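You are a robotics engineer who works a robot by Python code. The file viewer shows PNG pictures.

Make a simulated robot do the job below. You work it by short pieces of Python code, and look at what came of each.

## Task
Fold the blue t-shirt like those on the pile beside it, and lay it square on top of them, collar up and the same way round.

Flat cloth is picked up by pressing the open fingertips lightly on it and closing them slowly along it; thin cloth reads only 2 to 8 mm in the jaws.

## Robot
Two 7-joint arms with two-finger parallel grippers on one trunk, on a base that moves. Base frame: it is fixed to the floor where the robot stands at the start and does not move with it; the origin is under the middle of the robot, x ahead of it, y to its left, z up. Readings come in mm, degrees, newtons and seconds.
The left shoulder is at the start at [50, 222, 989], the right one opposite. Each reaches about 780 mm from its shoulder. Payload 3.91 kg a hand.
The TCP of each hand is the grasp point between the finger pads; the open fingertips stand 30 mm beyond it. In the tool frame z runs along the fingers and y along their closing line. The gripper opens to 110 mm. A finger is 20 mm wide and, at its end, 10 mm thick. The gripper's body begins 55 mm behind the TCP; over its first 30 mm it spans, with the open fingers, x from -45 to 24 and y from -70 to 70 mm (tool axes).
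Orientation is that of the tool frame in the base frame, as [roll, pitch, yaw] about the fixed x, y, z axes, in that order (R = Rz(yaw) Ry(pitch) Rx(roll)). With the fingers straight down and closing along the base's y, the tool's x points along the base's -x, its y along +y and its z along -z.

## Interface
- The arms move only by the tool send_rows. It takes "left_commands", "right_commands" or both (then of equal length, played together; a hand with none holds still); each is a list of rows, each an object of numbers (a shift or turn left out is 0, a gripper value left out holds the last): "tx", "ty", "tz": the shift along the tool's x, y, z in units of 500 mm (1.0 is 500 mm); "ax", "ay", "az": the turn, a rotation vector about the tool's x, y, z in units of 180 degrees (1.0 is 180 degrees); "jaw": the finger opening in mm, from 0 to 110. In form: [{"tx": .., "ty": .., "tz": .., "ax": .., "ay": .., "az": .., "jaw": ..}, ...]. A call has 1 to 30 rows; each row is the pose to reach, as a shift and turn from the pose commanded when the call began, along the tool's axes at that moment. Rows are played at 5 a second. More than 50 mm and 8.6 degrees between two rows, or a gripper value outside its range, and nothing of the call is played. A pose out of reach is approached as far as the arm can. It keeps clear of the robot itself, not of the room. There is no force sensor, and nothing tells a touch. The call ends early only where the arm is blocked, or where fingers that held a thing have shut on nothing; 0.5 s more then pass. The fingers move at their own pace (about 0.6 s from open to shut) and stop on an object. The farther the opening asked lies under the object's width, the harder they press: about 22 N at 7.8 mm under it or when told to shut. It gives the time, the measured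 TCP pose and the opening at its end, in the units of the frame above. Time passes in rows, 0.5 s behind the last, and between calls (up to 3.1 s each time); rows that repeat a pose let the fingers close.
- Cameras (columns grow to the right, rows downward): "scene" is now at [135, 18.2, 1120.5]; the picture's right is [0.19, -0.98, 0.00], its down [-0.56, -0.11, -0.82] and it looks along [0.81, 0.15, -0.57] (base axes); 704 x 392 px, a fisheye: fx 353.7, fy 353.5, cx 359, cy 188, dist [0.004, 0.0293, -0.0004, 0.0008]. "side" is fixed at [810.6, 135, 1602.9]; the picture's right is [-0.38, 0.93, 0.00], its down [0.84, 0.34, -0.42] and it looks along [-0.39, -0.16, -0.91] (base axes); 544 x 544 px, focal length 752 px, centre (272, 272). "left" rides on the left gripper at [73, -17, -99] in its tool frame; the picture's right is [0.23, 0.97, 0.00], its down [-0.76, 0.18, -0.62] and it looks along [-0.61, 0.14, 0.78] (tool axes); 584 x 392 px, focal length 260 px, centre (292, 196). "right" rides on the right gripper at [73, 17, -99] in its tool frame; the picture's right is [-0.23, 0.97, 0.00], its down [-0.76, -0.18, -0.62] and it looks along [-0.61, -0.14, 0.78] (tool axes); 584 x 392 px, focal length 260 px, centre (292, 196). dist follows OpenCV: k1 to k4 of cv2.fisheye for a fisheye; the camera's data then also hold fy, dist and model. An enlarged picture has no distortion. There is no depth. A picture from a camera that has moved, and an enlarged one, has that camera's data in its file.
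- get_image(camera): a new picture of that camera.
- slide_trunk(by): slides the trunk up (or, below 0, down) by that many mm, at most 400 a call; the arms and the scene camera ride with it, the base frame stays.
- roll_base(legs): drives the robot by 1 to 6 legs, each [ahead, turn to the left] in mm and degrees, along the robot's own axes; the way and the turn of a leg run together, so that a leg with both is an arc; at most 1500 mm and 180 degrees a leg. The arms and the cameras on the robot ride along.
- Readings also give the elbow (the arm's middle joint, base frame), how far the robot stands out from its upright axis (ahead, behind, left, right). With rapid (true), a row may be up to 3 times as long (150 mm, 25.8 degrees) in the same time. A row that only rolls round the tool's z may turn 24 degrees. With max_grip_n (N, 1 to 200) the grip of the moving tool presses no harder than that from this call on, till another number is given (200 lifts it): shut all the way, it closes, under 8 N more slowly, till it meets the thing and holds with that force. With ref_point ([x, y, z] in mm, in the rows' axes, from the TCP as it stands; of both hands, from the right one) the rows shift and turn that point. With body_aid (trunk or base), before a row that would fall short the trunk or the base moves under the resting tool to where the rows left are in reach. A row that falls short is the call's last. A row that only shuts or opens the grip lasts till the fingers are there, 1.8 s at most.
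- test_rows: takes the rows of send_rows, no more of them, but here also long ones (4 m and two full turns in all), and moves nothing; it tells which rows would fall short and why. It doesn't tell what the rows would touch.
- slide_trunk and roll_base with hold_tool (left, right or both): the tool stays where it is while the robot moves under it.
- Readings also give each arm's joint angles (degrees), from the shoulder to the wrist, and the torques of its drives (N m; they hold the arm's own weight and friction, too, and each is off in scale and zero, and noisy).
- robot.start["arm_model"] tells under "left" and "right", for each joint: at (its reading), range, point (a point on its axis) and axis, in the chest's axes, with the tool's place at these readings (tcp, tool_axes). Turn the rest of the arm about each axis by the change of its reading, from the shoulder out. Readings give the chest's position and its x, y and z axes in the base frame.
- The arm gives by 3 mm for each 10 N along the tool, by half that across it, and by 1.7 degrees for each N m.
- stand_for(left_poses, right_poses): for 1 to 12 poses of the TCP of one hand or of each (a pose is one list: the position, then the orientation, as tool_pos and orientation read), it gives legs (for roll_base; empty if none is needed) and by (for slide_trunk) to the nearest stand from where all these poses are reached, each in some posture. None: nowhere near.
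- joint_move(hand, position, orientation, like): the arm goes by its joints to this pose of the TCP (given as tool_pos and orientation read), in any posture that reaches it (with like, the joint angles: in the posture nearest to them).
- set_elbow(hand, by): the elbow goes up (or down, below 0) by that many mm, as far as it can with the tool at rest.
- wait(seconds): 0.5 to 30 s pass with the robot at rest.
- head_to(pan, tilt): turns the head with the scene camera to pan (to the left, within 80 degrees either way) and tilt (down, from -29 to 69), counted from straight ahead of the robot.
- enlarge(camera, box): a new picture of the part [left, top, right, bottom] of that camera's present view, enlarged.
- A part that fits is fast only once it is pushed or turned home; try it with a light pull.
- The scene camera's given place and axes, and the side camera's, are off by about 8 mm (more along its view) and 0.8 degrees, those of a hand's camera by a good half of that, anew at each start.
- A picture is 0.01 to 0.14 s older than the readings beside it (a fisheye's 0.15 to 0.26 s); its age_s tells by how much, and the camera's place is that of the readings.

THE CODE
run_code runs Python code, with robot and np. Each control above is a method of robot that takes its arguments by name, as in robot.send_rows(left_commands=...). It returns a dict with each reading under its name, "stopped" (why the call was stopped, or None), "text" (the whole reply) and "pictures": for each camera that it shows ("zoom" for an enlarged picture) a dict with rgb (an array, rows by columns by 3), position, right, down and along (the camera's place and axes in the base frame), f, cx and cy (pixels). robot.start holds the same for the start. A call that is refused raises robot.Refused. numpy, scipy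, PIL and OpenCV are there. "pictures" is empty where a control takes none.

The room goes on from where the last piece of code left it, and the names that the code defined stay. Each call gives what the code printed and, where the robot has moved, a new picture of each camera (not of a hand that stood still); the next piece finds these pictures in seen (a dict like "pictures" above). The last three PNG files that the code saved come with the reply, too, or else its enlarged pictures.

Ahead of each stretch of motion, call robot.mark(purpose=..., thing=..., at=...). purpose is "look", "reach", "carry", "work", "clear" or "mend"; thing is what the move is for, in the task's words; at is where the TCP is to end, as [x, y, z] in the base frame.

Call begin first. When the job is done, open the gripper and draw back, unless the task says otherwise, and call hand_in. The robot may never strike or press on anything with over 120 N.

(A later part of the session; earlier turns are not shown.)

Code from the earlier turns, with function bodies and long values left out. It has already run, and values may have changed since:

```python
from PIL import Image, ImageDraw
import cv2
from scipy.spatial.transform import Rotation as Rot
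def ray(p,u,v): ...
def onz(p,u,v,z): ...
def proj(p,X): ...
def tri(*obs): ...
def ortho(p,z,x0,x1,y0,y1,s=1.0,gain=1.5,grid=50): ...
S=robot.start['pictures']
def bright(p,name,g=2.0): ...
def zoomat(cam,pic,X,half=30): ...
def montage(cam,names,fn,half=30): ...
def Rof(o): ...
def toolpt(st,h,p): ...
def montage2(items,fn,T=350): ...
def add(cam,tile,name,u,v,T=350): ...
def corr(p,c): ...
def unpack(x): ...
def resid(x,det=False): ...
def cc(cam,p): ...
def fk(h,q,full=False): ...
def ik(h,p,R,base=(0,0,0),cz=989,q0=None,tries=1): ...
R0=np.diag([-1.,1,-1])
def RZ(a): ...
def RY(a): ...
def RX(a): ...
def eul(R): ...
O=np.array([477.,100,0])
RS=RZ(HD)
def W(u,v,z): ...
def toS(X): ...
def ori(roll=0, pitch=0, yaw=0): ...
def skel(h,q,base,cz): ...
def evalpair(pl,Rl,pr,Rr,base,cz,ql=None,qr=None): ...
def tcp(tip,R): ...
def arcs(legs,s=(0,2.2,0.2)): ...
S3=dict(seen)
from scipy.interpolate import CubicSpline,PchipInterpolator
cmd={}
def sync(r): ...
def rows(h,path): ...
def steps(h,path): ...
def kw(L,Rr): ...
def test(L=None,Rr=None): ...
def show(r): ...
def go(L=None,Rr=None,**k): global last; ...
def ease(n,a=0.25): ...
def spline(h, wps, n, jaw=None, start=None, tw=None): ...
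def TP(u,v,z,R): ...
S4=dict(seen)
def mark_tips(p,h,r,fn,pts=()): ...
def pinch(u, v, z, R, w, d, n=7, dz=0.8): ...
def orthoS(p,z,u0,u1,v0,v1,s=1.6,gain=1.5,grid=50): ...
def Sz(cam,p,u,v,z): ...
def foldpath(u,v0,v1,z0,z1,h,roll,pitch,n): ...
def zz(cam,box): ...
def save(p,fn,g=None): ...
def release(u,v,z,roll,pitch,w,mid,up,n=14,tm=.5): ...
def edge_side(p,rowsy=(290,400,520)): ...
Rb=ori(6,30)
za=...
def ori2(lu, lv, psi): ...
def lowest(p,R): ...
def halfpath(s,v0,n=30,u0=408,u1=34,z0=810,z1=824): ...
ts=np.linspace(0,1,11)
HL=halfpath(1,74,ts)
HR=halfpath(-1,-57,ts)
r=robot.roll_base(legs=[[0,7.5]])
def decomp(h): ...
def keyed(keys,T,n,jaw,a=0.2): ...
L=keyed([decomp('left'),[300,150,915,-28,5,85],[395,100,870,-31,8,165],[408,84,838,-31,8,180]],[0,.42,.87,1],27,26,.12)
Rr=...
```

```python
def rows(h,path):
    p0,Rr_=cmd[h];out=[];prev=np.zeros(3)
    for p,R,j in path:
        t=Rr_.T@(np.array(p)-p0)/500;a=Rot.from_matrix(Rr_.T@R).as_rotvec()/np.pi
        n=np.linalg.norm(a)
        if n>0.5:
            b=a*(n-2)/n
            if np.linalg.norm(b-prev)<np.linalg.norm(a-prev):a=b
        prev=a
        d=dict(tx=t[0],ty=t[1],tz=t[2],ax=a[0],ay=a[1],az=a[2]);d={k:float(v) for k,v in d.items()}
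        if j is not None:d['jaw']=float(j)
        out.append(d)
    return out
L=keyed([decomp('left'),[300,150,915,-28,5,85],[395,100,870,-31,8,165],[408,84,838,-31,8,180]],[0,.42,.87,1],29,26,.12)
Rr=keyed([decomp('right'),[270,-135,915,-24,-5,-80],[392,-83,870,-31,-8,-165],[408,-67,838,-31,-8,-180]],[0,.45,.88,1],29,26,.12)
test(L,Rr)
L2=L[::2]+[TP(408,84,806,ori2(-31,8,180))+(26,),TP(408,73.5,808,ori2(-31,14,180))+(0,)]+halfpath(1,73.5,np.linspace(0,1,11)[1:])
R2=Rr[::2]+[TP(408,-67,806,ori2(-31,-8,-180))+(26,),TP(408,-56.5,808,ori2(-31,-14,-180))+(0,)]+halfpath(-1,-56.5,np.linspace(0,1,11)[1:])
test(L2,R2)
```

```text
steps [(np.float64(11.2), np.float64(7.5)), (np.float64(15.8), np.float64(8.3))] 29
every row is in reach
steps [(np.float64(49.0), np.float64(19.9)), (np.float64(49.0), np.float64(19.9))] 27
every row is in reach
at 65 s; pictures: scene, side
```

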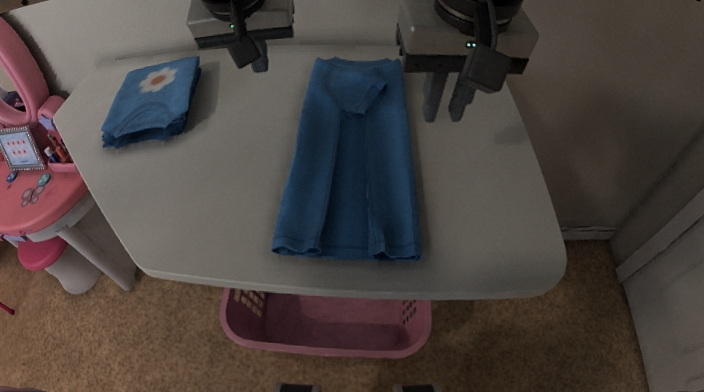

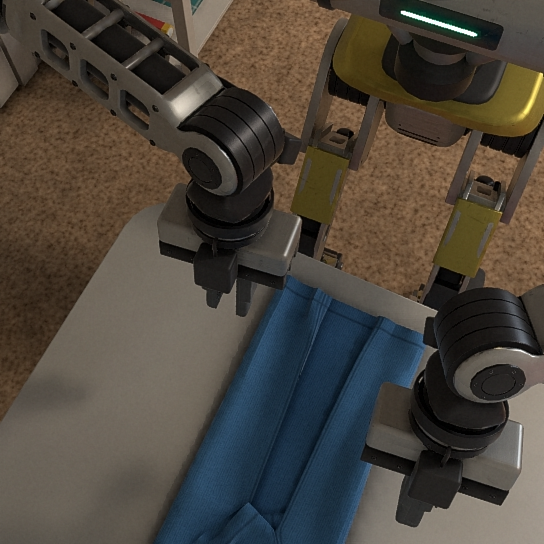

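```python
robot.mark(purpose='reach',thing='blue t-shirt, shoulders',at=[float(x) for x in L[-1][0]])
r=go(L,Rr)
def pic(cam):return robot.get_image(camera=cam)['pictures'][cam]
def overlay(cam,box,pts,fn):
    z=zz(cam,box);p=cc(cam,z);a=z['rgb'].astype(float);a=(np.clip(a/np.percentile(a,99.5),0,1)**0.75*255).astype(np.uint8)
    im=Image.fromarray(a);d=ImageDraw.Draw(im)
    for X in pts:
        u,v=proj(p,X)[0];d.ellipse([u-3,v-3,u+3,v+3],fill=(255,0,0))
    im.save(fn);return z
zl=overlay('left',[190,40,410,200],[W(400,97,801),W(400,71,810),W(420.2,88.3,815.9),W(442.8,53.6,804)],'a.png')
zr=overlay('right',[190,40,410,200],[W(400,-80,801),W(400,-54,810)],'b.png')
```

```text
left tipS [408.3  84.6 838.5] err [0.3 0.6 0.5] 0.1 w 26.0 q [  91.    4. -106.   31.  -83.   51.   26.] tq [18.45, -0.76, 3.27, -1.66, -0.12, -0.73, 0.15]
right tipS [407.7 -66.2 837.9] err [-0.2  0.9 -0. ] 0.3 w 26.2 q [  92.    4. -106.   36.  -88.   52.   38.] tq [17.65, 0.51, 3.59, -1.17, -0.23, -0.42, 0.05]
t 71.4 chest [163.8, 92.1, 1058.4] [160.0, 91.6, -0.7] stopped None
at 71 s; pictures: scene, right, left, side, a.png, b.png
```

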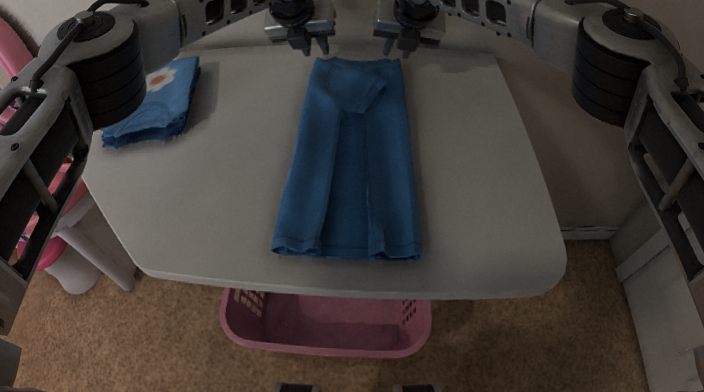

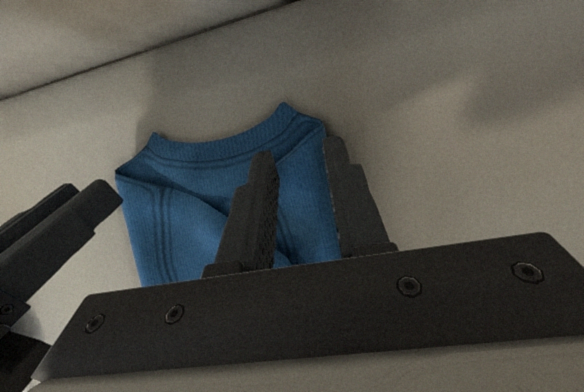

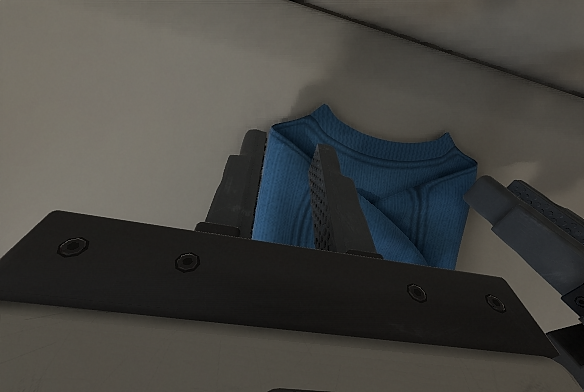

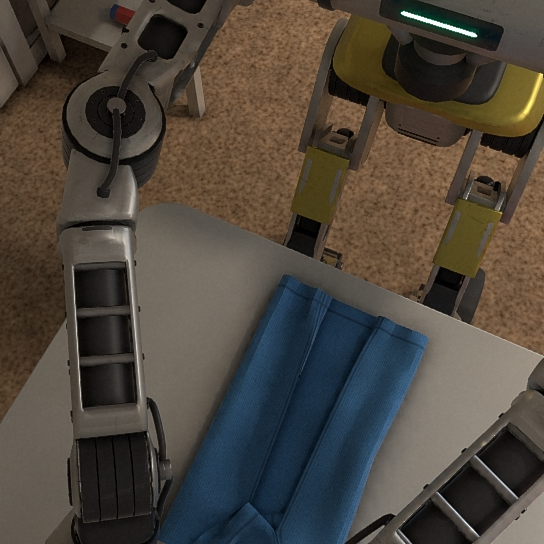

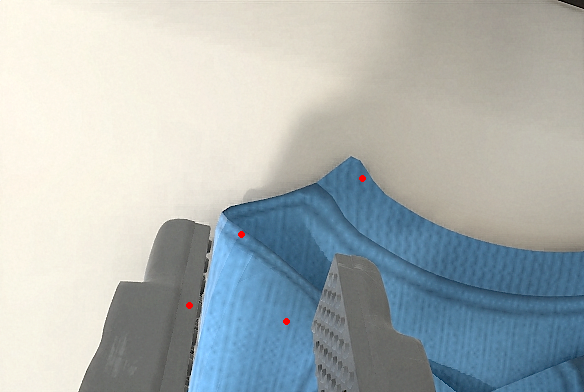

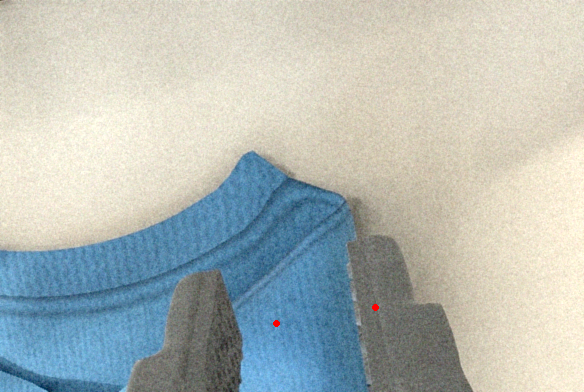

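```python
Lf,Rf=cc('left',seen['left']),cc('right',seen['right']);l_,r_=cc('left',zl),cc('right',zr)
for nm,o in dict(colL=((l_,352,156),(Rf,153.5,132)),colR=((r_,251,152),(Lf,447,132.5)),shL=((l_,222,212),(Rf,115.5,170)),shR=((r_,346,201),(Lf,477.5,165))).items():
    X,res=tri(*o);print(nm,toS(X).round(1),res)
print(Sz('left',zl,205,300,808),Sz('left',zl,192,390,808),Sz('right',zr,355,235,808),Sz('right',zr,367,380,808))
print(Sz('left',seen['left'],474,185,807),Sz('left',seen['left'],457,265,807),Sz('right',seen['right'],123,205,807),Sz('right',seen['right'],139,280,807))
```

```text
colL [448.2  56.8 800.5] [0.9 0.9]
colR [448.2 -51.9 800.1] [0.7 0.7]
shL [424.3  93.  809.7] [1.4 1.4]
shR [427.3 -77.5 811.8] [0.8 0.8]
[402.3  93.9 808. ] [377.5  94.  808. ] [419.6 -78.1 808. ] [381.3 -75.9 808. ]
[410.4 -84.5 807. ] [339.3 -87.3 807. ] [393.7  97.1 807. ] [326.7 100.3 807. ]
at 71 s; pictures: none, as the robot has not moved
```

```python
def shoulder_pinch(s,vc,u=410):
    d=spline('left' if s>0 else 'right',[TP(u,vc,806.5,ori2(-31,8*s,180*s))],5,26)
    for i,j in enumerate((22,18,14,10,5,0,0,0)):
        sh=(26-max(j,6))/2;f=sh/10
        d.append(TP(u,vc-s*sh,806.5+1.5*f,ori2(-31,(8+5*f)*s,180*s))+(j,))
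    return d
L=shoulder_pinch(1,85);Rr=shoulder_pinch(-1,-69)
test(L,Rr)
robot.mark(purpose='reach',thing='blue t-shirt, shoulders',at=[float(x) for x in L[-1][0]])
r=go(L,Rr)
save(zz('left',[190,60,410,220]),'a.png');save(zz('right',[190,60,410,220]),'b.png');save(zz('scene',[290,20,430,120]),'c.png')
```

```text
steps [(np.float64(8.0), np.float64(1.0)), (np.float64(8.0), np.float64(1.0))] 13
every row is in reach
left tipS [409.4  74.9 808.8] err [-0.6  0.   0.7] 0.3 w 5.5 q [  86.    3. -102.   28.  -80.   47.   21.] tq [17.54, -0.67, 2.81, -0.95, -0.06, -0.5, 0.13]
right tipS [409.6 -59.1 808.7] err [-0.4  0.1  0.7] 0.3 w 5.0 q [  87.    5. -104.   34.  -87.   47.   35.] tq [15.47, -0.42, 3.37, -0.63, 0.07, -0.29, 0.04]
t 79.2 chest [163.4, 92.1, 1058.4] [160.0, 91.6, -0.7] stopped None
at 79 s; pictures: scene, right, left, side, a.png, b.png, c.png
```

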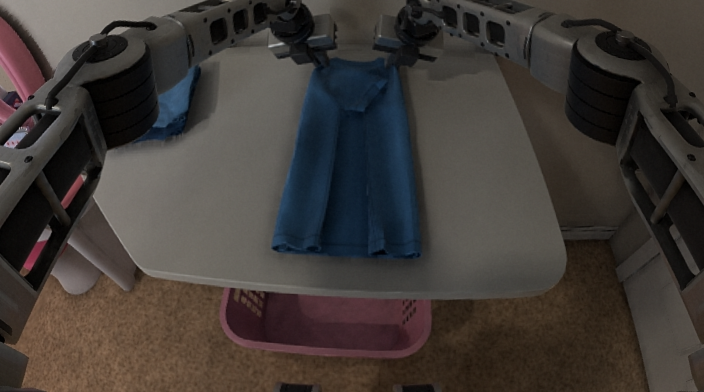

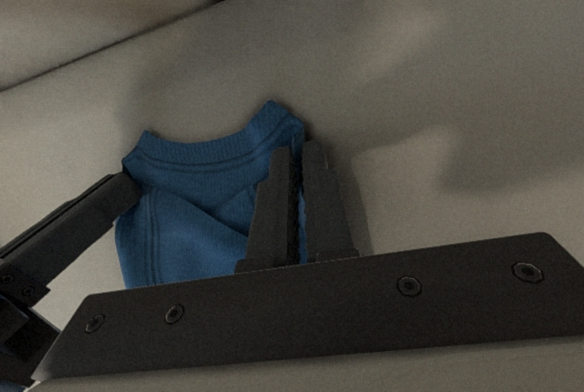

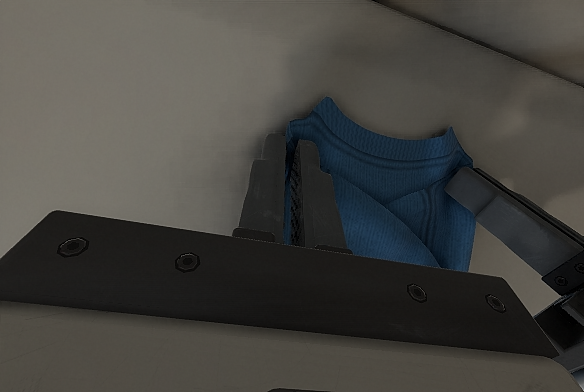

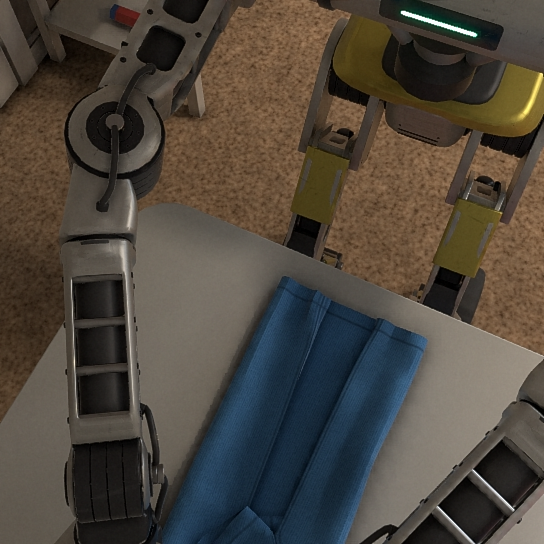

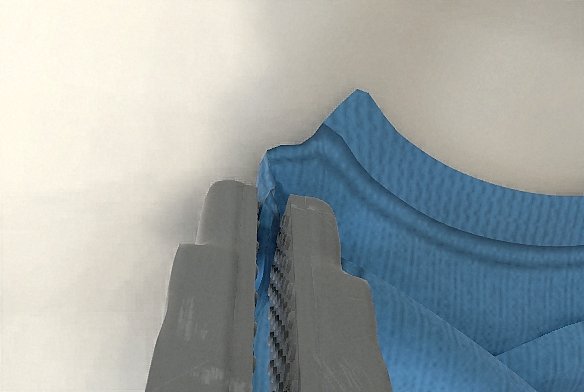

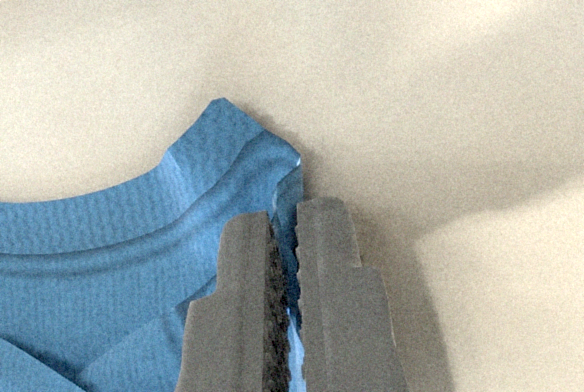

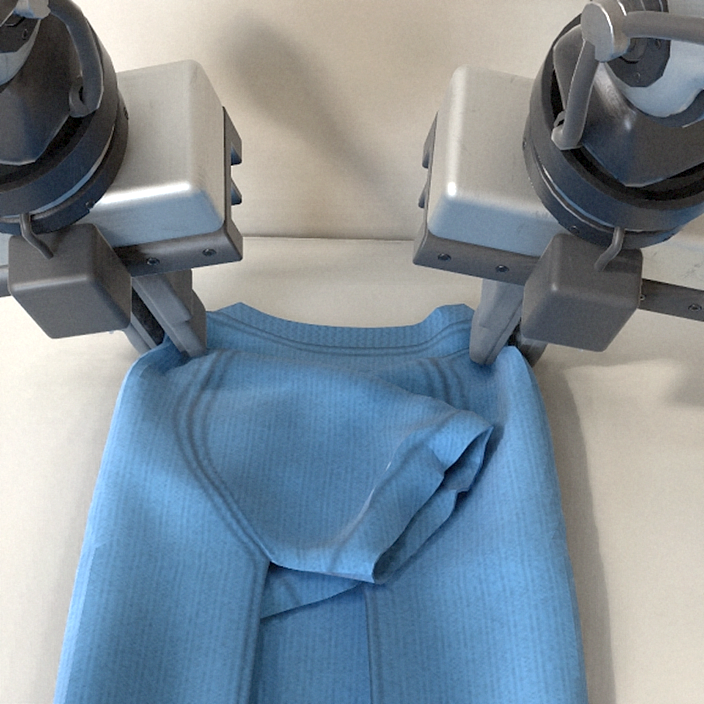

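```python
def halfkeys(s,v0,v1):
    return [[410,v0,808.5,-31,13*s,180*s],[386,v0,864,-32,22*s,162*s],[305,v0+.3*(v1-v0),916,-20,44*s,124*s],[222,v0+.5*(v1-v0),926,-2,54*s,90*s],[116,v0+.8*(v1-v0),880,17,48*s,38*s],[32,v1,827,24,34*s,4*s]]
T=[0,.15,.36,.53,.78,1]
HL=keyed(halfkeys(1,74.9,73),T,32,0,.12);HR=keyed(halfkeys(-1,-59.1,-67),T,32,0,.12)
test(HL[:20],HR[:20])
robot.mark(purpose='work',thing='blue t-shirt, fold the top half onto the hem',at=[float(x) for x in HL[-1][0]])
r=go(HL[:20],HR[:20])
save(zz('scene',[250,40,470,270]),'a.png')
```

```text
steps [(np.float64(16.0), np.float64(6.8)), (np.float64(16.1), np.float64(6.8))] 20
every row is in reach
left tipS [173.2  74.1 912.6] err [-0.7  0.4 -0.2] 0.2 w 3.5 q [ 77.  42. -72.  80. -53.  74. -83.] tq [14.81, 0.25, 6.61, 0.81, 0.52, -0.66, 0.22]
right tipS [173.3 -63.9 912.5] err [-0.5  0.2 -0.4] 0.2 w 4.6 q [ 77.  43. -74.  87. -55.  67. -76.] tq [13.37, 0.57, 6.31, 0.57, 0.67, -0.29, 0.07]
t 83.7 chest [163.7, 92.2, 1059.6] [160.0, 91.6, -0.7] stopped None
at 84 s; pictures: scene, right, left, side, a.png
```

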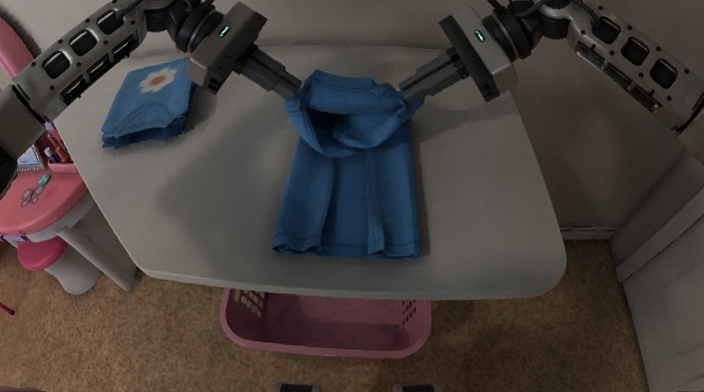

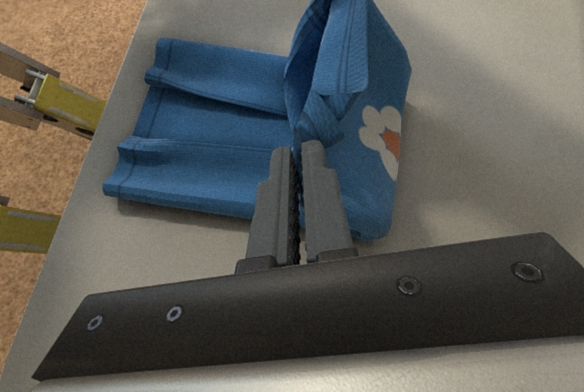

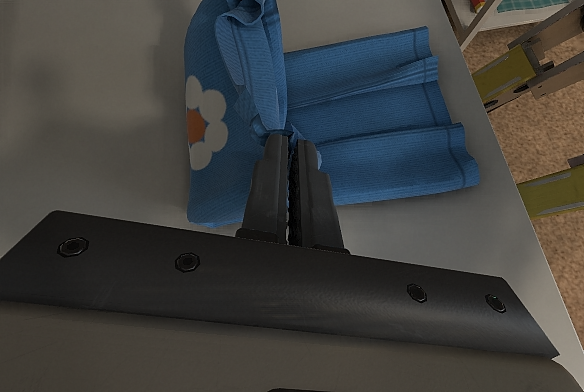

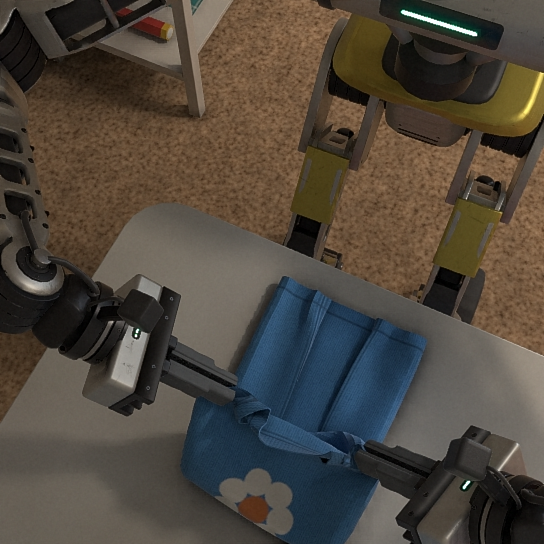

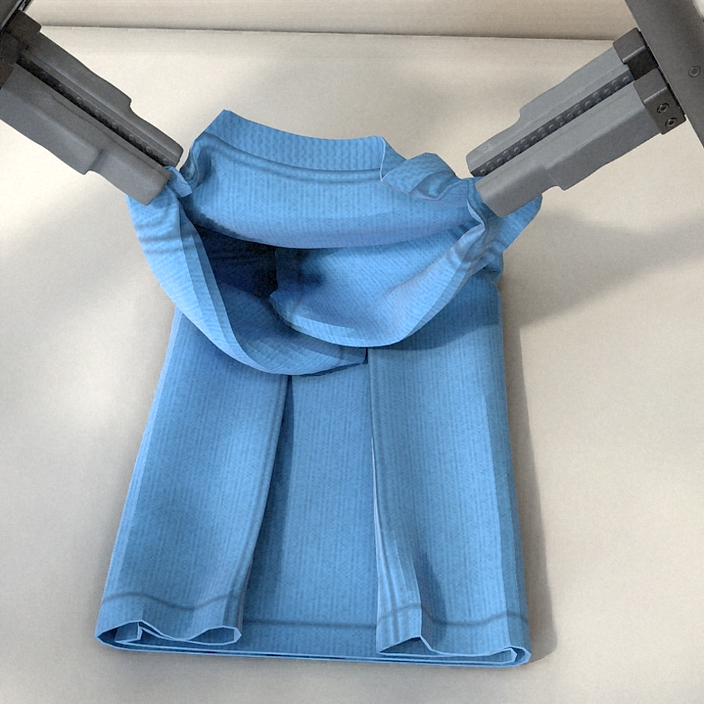

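```python
def shift(path,dv,du=0,dz=0):
    n=len(path);return [(p+RS@np.array([du,dv,dz])*min(1,(i+1)/(n*0.6)),R,j) for i,(p,R,j) in enumerate(path)]
L=shift(HL[20:],3);Rr=shift(HR[20:],-3)
test(L,Rr)
r=go(L,Rr)
save(zz('scene',[250,100,470,290]),'a.png')
zsd=zz('side',[170,250,460,540]);save(zsd,'b.png')
orthoS(cc('side',zsd),815,-60,260,-140,140,2.8,1.5,grid=20).save('c.png')
```

```text
steps [(np.float64(15.6), np.float64(6.8)), (np.float64(15.6), np.float64(6.8))] 12
every row is in reach
left tipS [ 31.7  75.8 826.7] err [-0.3 -0.2 -0.3] 0.1 w 3.5 q [  68.   47.  -75.  104.  -64.   81. -126.] tq [11.94, 1.35, 6.57, 1.36, 0.54, -0.43, 0.15]
right tipS [ 32.3 -70.  827. ] err [ 0.2 -0.1 -0. ] 0.2 w 4.6 q [  69.   46.  -76.  107.  -66.   74. -118.] tq [10.75, 0.69, 6.11, 1.17, 0.71, -0.19, 0.05]
t 87.6 chest [163.7, 92.2, 1058.6] [160.0, 91.6, -0.7] stopped None
at 88 s; pictures: scene, right, left, side, a.png, b.png, c.png
```

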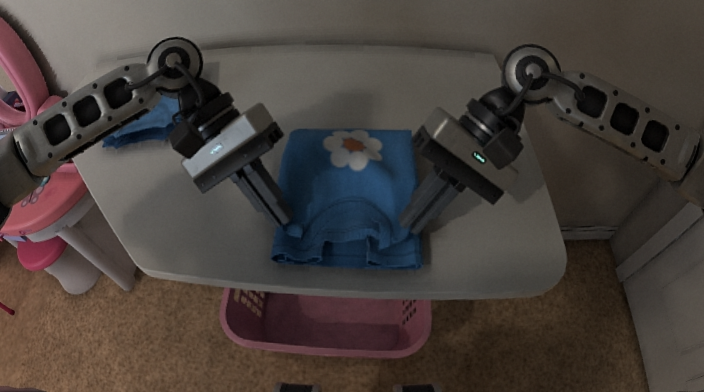

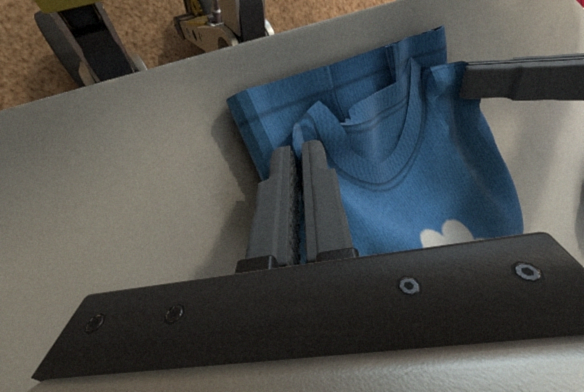

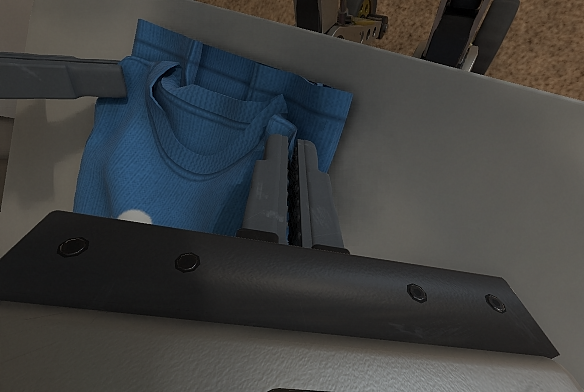

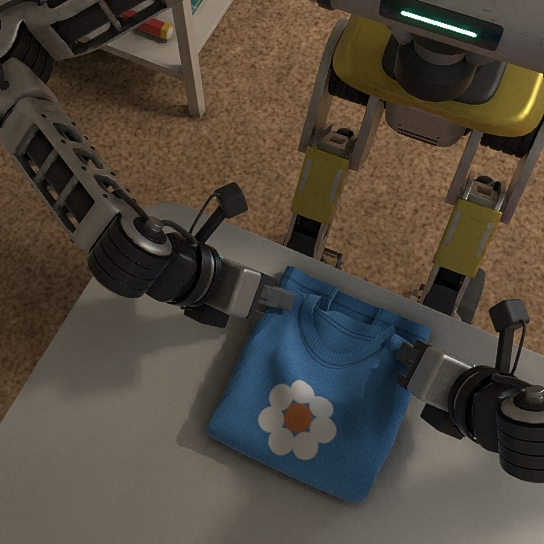

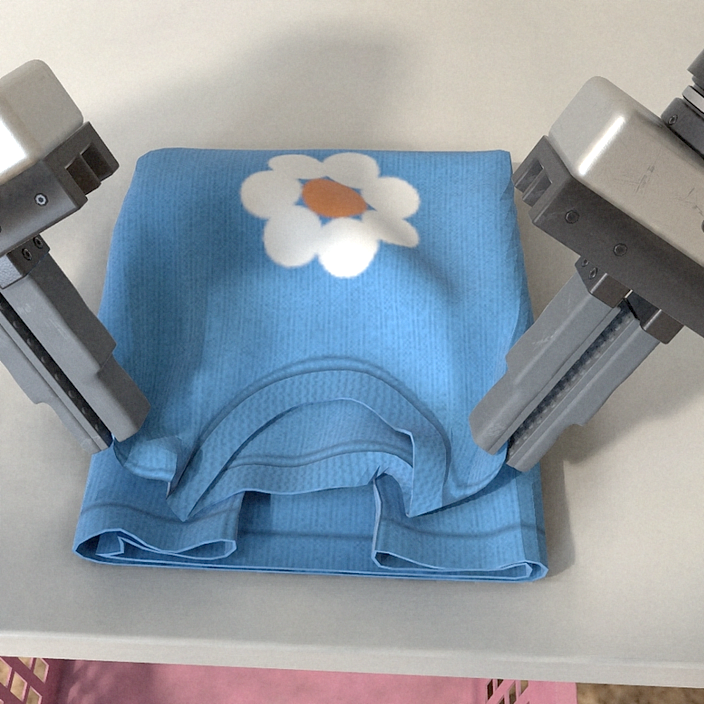

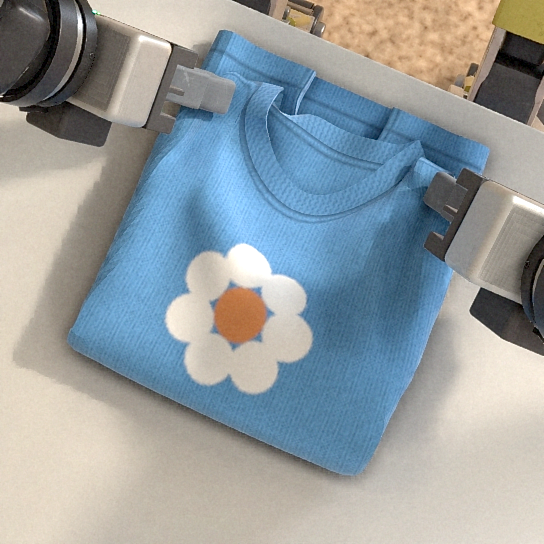

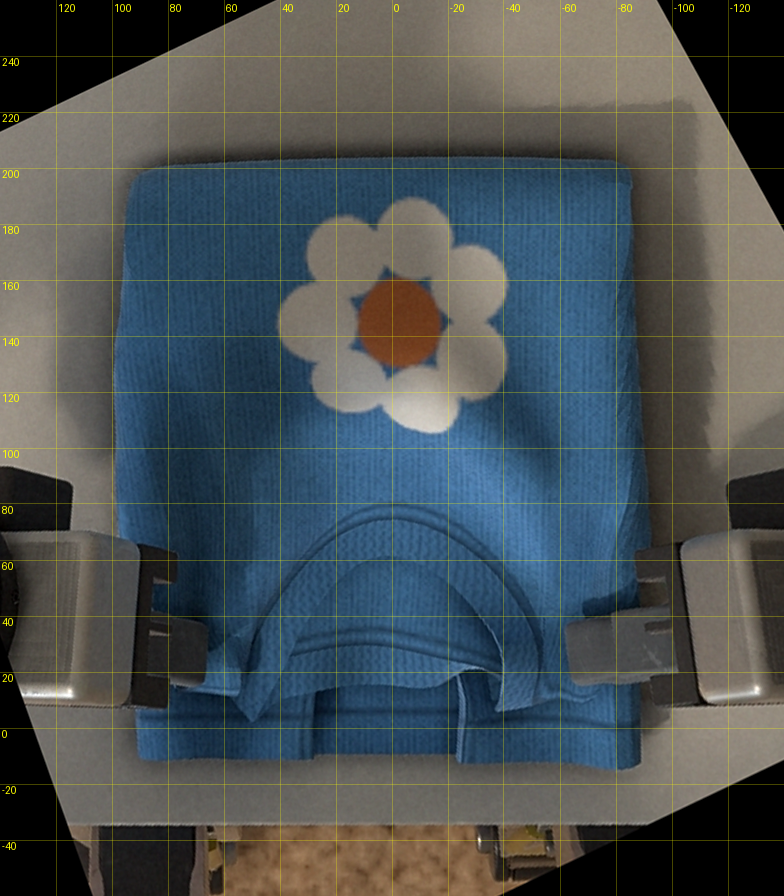

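```python
def K(s,u,z,lu=24,lv=34,ps=4,dv=0):return [u,(76+dv if s>0 else -70-dv),z,lu,lv*s,ps*s]
L=keyed([K(1,32,827),K(1,24,856),K(1,6,856),K(1,0,828,dv=2)],[0,.32,.65,1],10,0)
Rr=keyed([K(-1,32,827),K(-1,24,856),K(-1,6,856),K(-1,0,828,dv=2)],[0,.32,.65,1],10,0)
test(L,Rr)
robot.mark(purpose='work',thing='blue t-shirt, bring the collar level with the hem',at=[float(x) for x in L[-1][0]])
r=go(L,Rr)
save(zz('scene',[250,110,470,310]),'a.png')
zsd=zz('side',[170,230,470,530])
orthoS(cc('side',zsd),812,-100,220,-140,140,2.8,1.5,grid=20).save('c.png')
```

```text
steps [(np.float64(12.5), np.float64(0.0)), (np.float64(12.5), np.float64(0.0))] 10
every row is in reach
left tipS [-3.00e-01  7.80e+01  8.28e+02] err [-0.3  0.  -0. ] 0.1 w 3.5 q [  68.   51.  -75.  112.  -65.   78. -124.] tq [11.32, 1.56, 5.98, 1.12, 0.43, -0.49, 0.04]
right tipS [ 3.000e-01 -7.220e+01  8.277e+02] err [ 0.3 -0.3 -0.3] 0.2 w 4.6 q [  67.   49.  -76.  115.  -68.   72. -114.] tq [9.6, 0.74, 5.5, 1.41, 0.5, -0.34, 0.09]
t 90.0 chest [163.8, 92.1, 1059.0] [160.0, 91.6, -0.7] stopped None
at 90 s; pictures: scene, right, left, side, a.png, c.png
```

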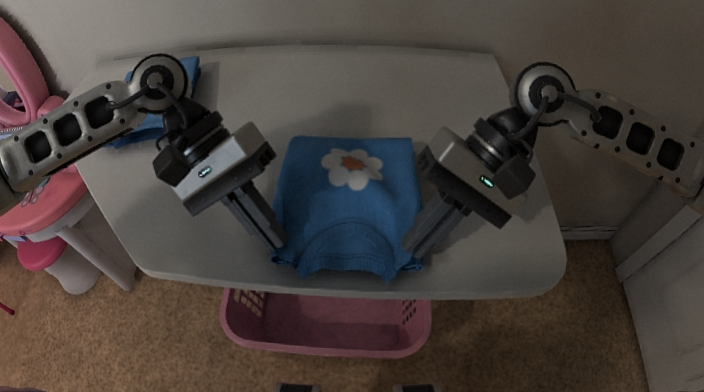

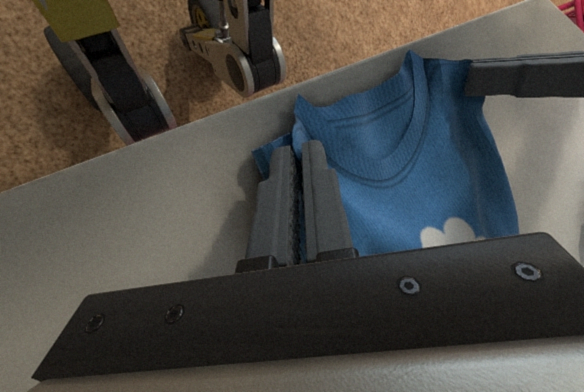

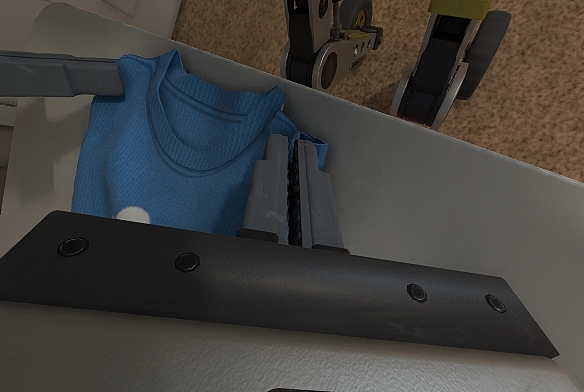

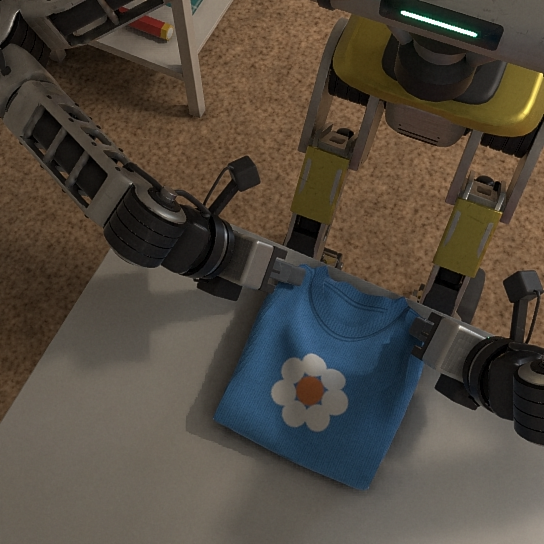

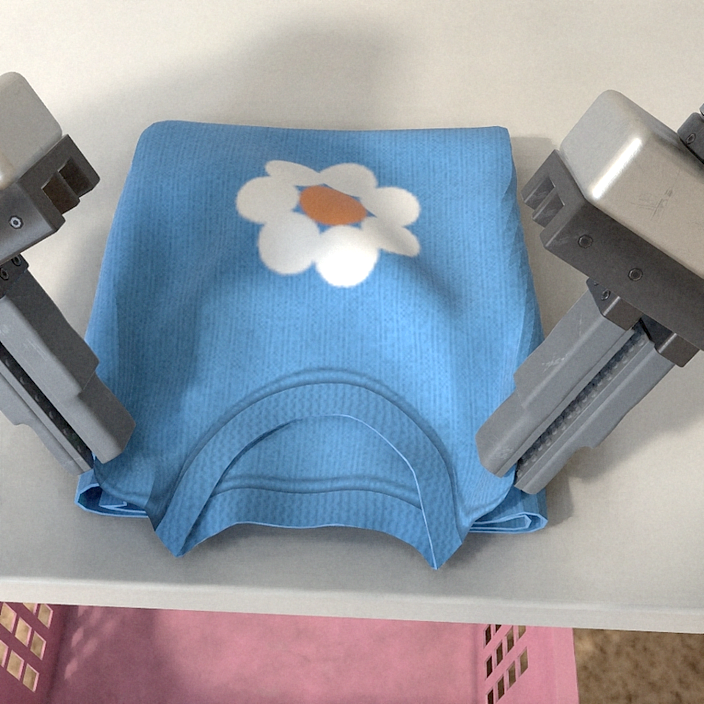

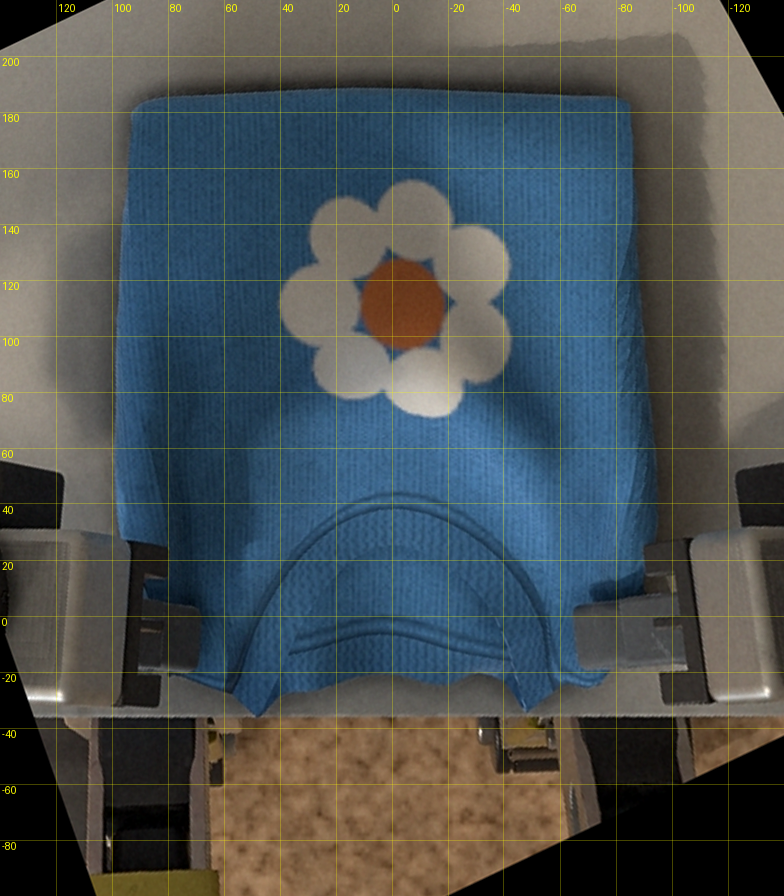

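```python
def openside(h,w):
    p,R=cmd[h];y=R[:,1] if R[2,1]>0 else -R[:,1]
    return (p+y*(w-5)/2,R)
def rel2(h,s,w=20):
    a=openside(h,w);cmd0=cmd[h];cmd[h]=a;k0=decomp(h);cmd[h]=cmd0
    vc=3
    return [a+(w,)]*2+keyed([k0,[0,vc+s*104,834,18,32*s,3*s],[30,vc+s*108,868,8,22*s,0],[62,vc+s*92,875,0,14*s,0]],[0,.4,.75,1],11,w)
L=rel2('left',1);Rr=rel2('right',-1)
test(L,Rr)
robot.mark(purpose='clear',thing='blue t-shirt, shoulders',at=[float(x) for x in L[-1][0]])
r=go(L,Rr)
save(zz('scene',[250,110,470,310]),'a.png')
zsd=zz('side',[170,230,470,530])
orthoS(cc('side',zsd),812,-100,220,-140,140,2.8,1.5,grid=20).save('c.png')
```

```text
steps [(np.float64(18.4), np.float64(5.3)), (np.float64(18.4), np.float64(5.3))] 13
every row is in reach
left tipS [ 62.3  94.8 875. ] err [ 0.2 -0.2 -0. ] 0.1 w 20.5 q [  82.   45.  -75.  117.  -86.   88. -111.] tq [12.79, 0.43, 6.04, -0.07, -0.09, -0.55, 0.17]
right tipS [ 62.4 -89.  875.5] err [ 0.4 -0.1  0.5] 0.3 w 19.6 q [  85.   42.  -78.  119.  -87.   85. -101.] tq [10.59, 0.66, 5.74, 0.21, 0.1, -0.28, -0.01]
t 93.3 chest [163.8, 92.1, 1059.9] [160.0, 91.6, -0.7] stopped None
at 93 s; pictures: scene, right, left, side, a.png, c.png
```

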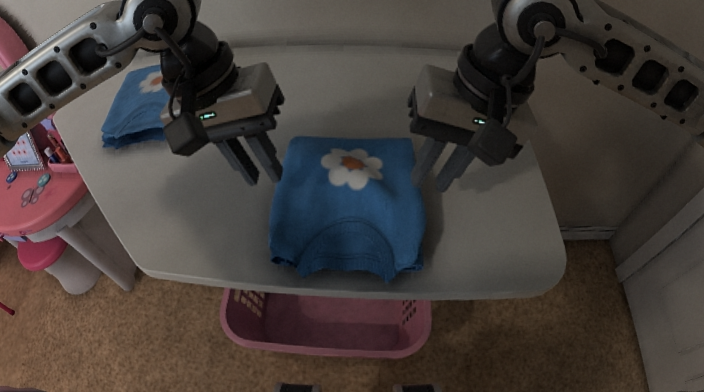

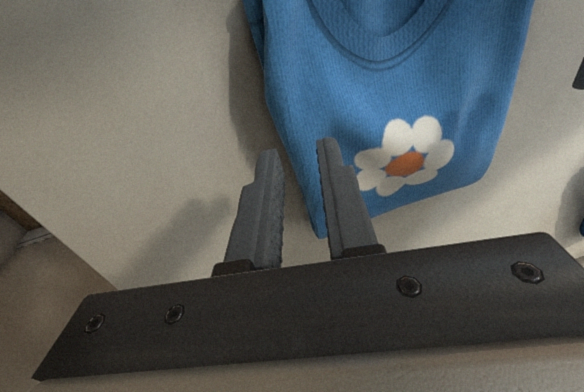

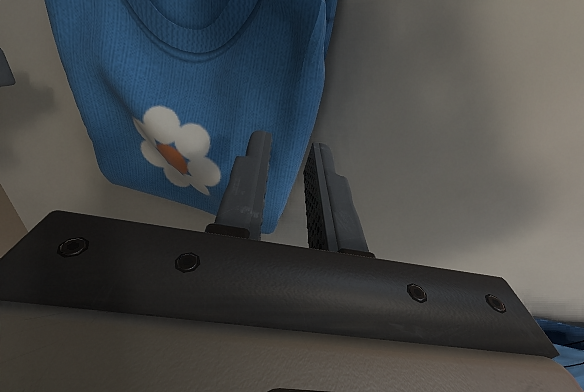

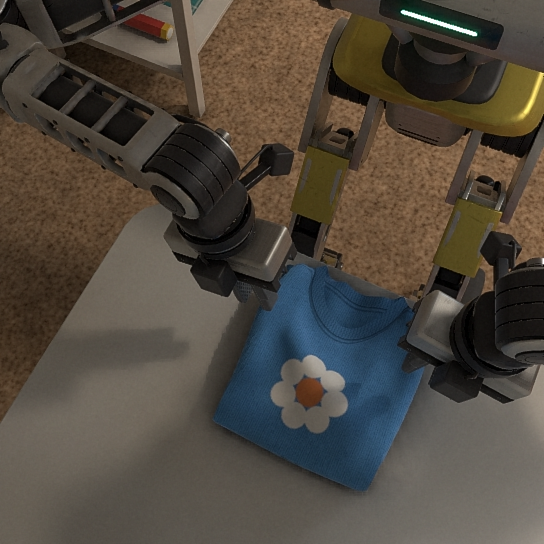

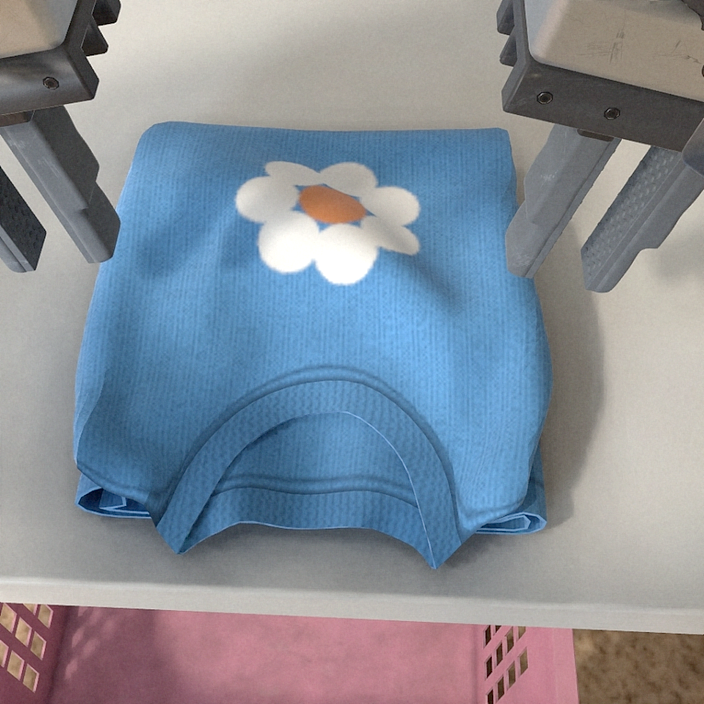

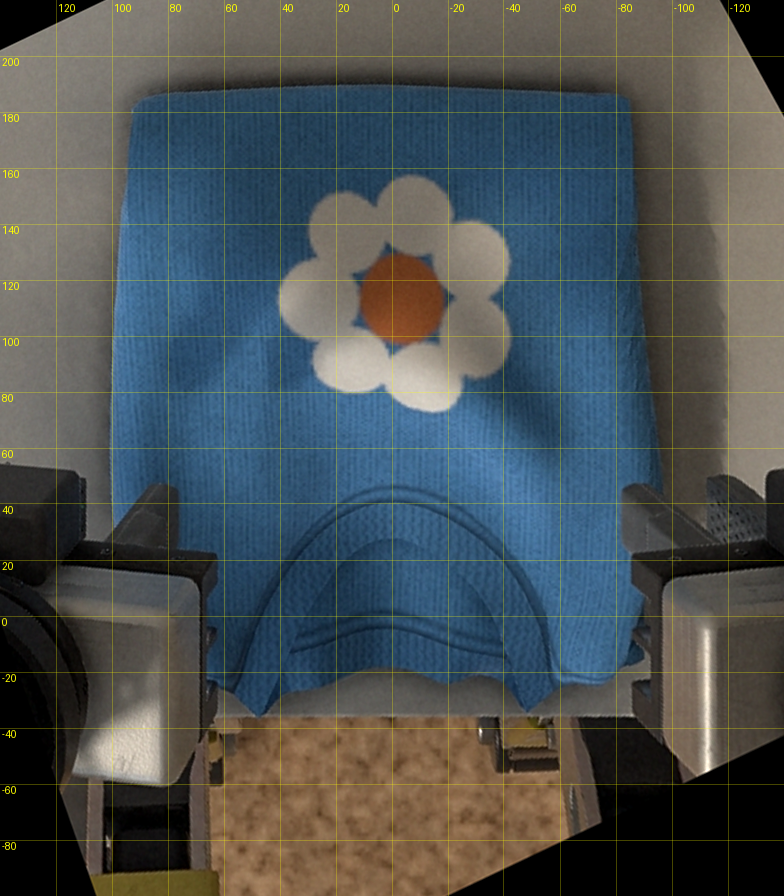

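```python
def blob(p,kind='orange'):
    a=p['rgb'].astype(float);m=(a[...,0]>1.5*a[...,2])&(a[...,0]>1.45*a[...,1])&(a[...,0]>40)
    n,lab,st_,cen=cv2.connectedComponentsWithStats(m.astype(np.uint8));return [(c.round(1),s[4]) for c,s in zip(cen[1:],st_[1:]) if s[4]>200]
za=zz('scene',[250,110,470,310]);zb=zz('left',[110,90,250,210]);zc=zz('right',[340,100,470,210]);zd=zz('side',[250,330,370,450])
for z in(za,zb,zc,zd):print(blob(z))
X,res=tri((cc('scene',za),*blob(za)[0][0]),(cc('left',zb),*max(blob(zb),key=lambda b:b[1])[0]),(cc('right',zc),*max(blob(zc),key=lambda b:b[1])[0]),(cc('side',zd),*max(blob(zd),key=lambda b:b[1])[0]));print('flower',toS(X),res)
def stereo(pa,pb,pts,zs=np.arange(800,850,.5),win=9):
    out=[]
    g=np.arange(-win,win+.1,.5);DU,DV=np.meshgrid(g,g)
    def samp(p,u,v,z):
        X=O+np.stack([u+DU.ravel(),v+DV.ravel(),np.full(DU.size,z)],1)@RS.T
        uv=proj(p,X).astype(np.float32);im=cv2.remap(p['rgb'].astype(np.float32).mean(2),uv[:,0].reshape(DU.shape),uv[:,1].reshape(DU.shape),cv2.INTER_LINEAR)
        im=im-cv2.GaussianBlur(im,(0,0),6);return (im-im.mean())/(im.std()+1e-6)
    for u,v in pts:
        sc_=[(samp(pa,u,v,z)*samp(pb,u,v,z)).mean() for z in zs];i=int(np.argmax(sc_));out.append((u,v,float(zs[i]),round(float(sc_[i]),2)))
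    return out
print(stereo(cc('scene',za),cc('side',zsd),[(45,0),(25,0),(20,45),(20,-45),(-5,0),(75,-10),(80,15),(110,38),(110,-40),(150,15),(150,-10)]))
save(zz('left',[230,0,380,250]),'a.png');save(zz('right',[200,0,350,250]),'b.png')
for u,v in((595,250),(615,280),(660,340)):print(onz(cc('scene',seen['scene']),u,v,0).round())
```

```text
[(array([329.9, 205.1]), np.int32(1636)), (array([ 30.5, 619.6]), np.int32(431)), (array([459.6, 663.7]), np.int32(4779)), (array([533.9, 644.7]), np.int32(648)), (array([ 21.6, 648.8]), np.int32(359)), (array([ 97.7, 670.9]), np.int32(545)), (array([  4.2, 678.6]), np.int32(225)), (array([ 76. , 683.4]), np.int32(229)), (array([528.5, 692.7]), np.int32(757)), (array([293.8, 695.7]), np.int32(251))]
[(array([270.3, 220.9]), np.int32(4209))]
[(array([293.4, 229.9]), np.int32(7902))]
[(array([268.6, 282.4]), np.int32(12451))]
flower [ 1.20038836e+02 -6.91227377e-01  8.38200000e+02] [0.7 0.6 0.1 0.5]
[(45, 0, 818.5, 0.39), (25, 0, 815.0, 0.51), (20, 45, 819.5, 0.55), (20, -45, 821.5, 0.78), (-5, 0, 811.0, 0.49), (75, -10, 833.5, 0.59), (80, 15, 833.0, 0.82), (110, 38, 840.5, 0.9), (110, -40, 829.0, 0.75), (150, 15, 828.0, 0.62), (150, -10, 825.5, 0.84)]
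[ 860. -938.    0.]
[ 710. -991.    0.]
[  415. -1135.     0.]
at 93 s; pictures: a.png, b.png
```

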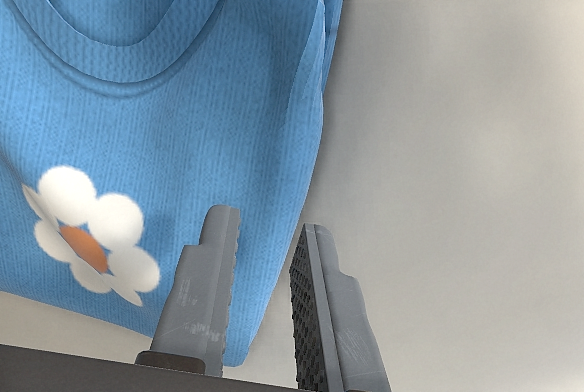

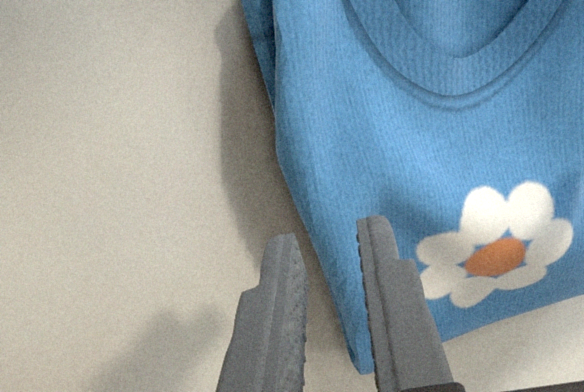

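```python
def og(s,lean,gam,frame=None,spin=0):
    return (RS if frame is None else frame)@RY(-spin)@RZ(gam*s)@RX(-lean*s)@R0
def keyed2(s,keys,T,n,jaw,a=0.2,mk=None):
    f=PchipInterpolator(T,np.array(keys,float));out=[]
    for t in np.clip(ease(n,a),0,1):
        k=f(t);out.append(TP(k[0],k[1],k[2],og(s,k[3],k[4]))+(jaw,))
    return out
def seq(s):
    vc=3
    return [TP(110,7+s*25,822,og(s,38,0))+(0,),TP(32,7+s*25,822,og(s,38,0))+(0,),TP(10,vc+s*80,880,og(s,50,10))+(60,),TP(-75,vc+s*130,860,og(s,80,28))+(60,),
      TP(-90,vc+s*115,803,og(s,90,28))+(60,),TP(-56,vc+s*50,803,og(s,90,28))+(60,),TP(-56,vc+s*50,809,og(s,90,28))+(0,),TP(0,vc+s*50,1030,og(s,70,28))+(0,)]
test(seq(1),seq(-1))
s0=cc('scene',S['scene']);l4=cc('left',S4['left']);s4=cc('scene',S4['scene']);l0=cc('left',S['left'])
print('frame top R',tri((s0,107,133),(cc('scene',S3['scene']),196,52)))
print('mirror R edge',tri((s0,135,116),(s4,116,67)))
print('vanity foot',onz(s4,155,263,0).round(),'table diag',onz(s4,107,83,800).round())
```

```text
steps [(np.float64(238.2), np.float64(34.9)), (np.float64(238.2), np.float64(34.9))] 8
left hand would fall short: row 5, 6, 7, 8 (row 5: the arm would meet the robot's body; short by 22.0 mm and 3.0 degrees; the last pose is in reach with the trunk moved by -100.0 mm; with body_aid the robot looks for a place from which the rows are in reach)
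right hand would fall short: row 4, 5, 6, 7, 8 (row 4: joint 4 at its end (1 is at the shoulder); short by 100.0 mm and 31.0 degrees; the last pose is in reach with the trunk moved by -150.0 mm; with body_aid the robot looks for a place from which the rows are in reach)
frame top R (array([679.2, 759.5, 832.3]), array([2.5, 2.5]))
mirror R edge (array([921.1, 891.1, 766.8]), array([15.1, 15.1]))
vanity foot [ 696. 1005.    0.] table diag [807. 789. 800.]
at 93 s; pictures: scene, side
```

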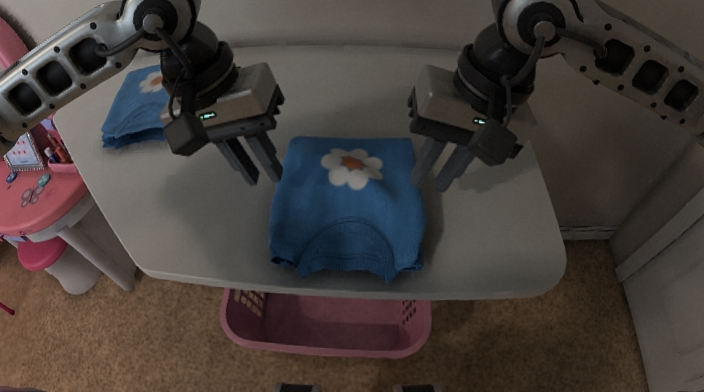

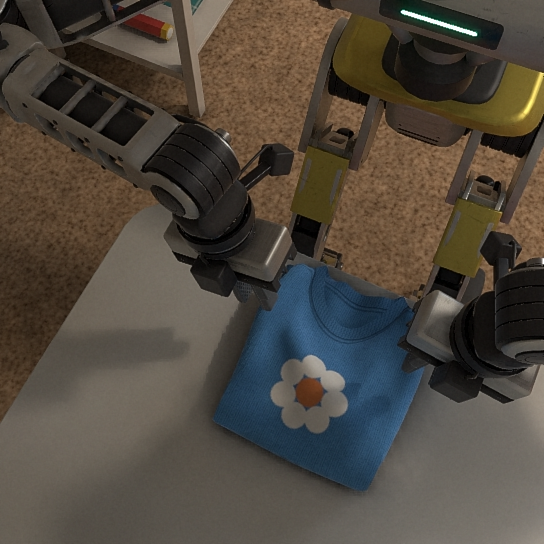

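```python
robot.mark(purpose='reach',thing='folded blue t-shirt',at=[float(x) for x in cmd['left'][0]])
r=robot.roll_base(legs=[[-140,0]],hold_tool='both');last=r;show(r);sync(r)
test(seq(1),seq(-1))
```

```text
left tipS [ 64.8  95.5 875. ] err [ 2.8  0.4 -0. ] 0.1 w 20.5 q [  86.   30.  -77.   79.  -86.   90. -134.] tq [15.68, -0.38, 6.41, -0.07, 0.1, -0.43, 0.16]
right tipS [ 64.6 -88.9 875.1] err [ 2.7 -0.2  0.1] 0.4 w 19.6 q [  87.   29.  -79.   82.  -86.   87. -125.] tq [14.1, -0.03, 6.14, 0.7, 0.19, -0.17, 0.07]
t 96.7 chest [26.4, 93.9, 1057.3] [28.4, 91.8, -1.1] stopped None
steps [(np.float64(238.2), np.float64(34.9)), (np.float64(238.2), np.float64(34.9))] 8
every row is in reach
at 97 s; pictures: scene, side
```

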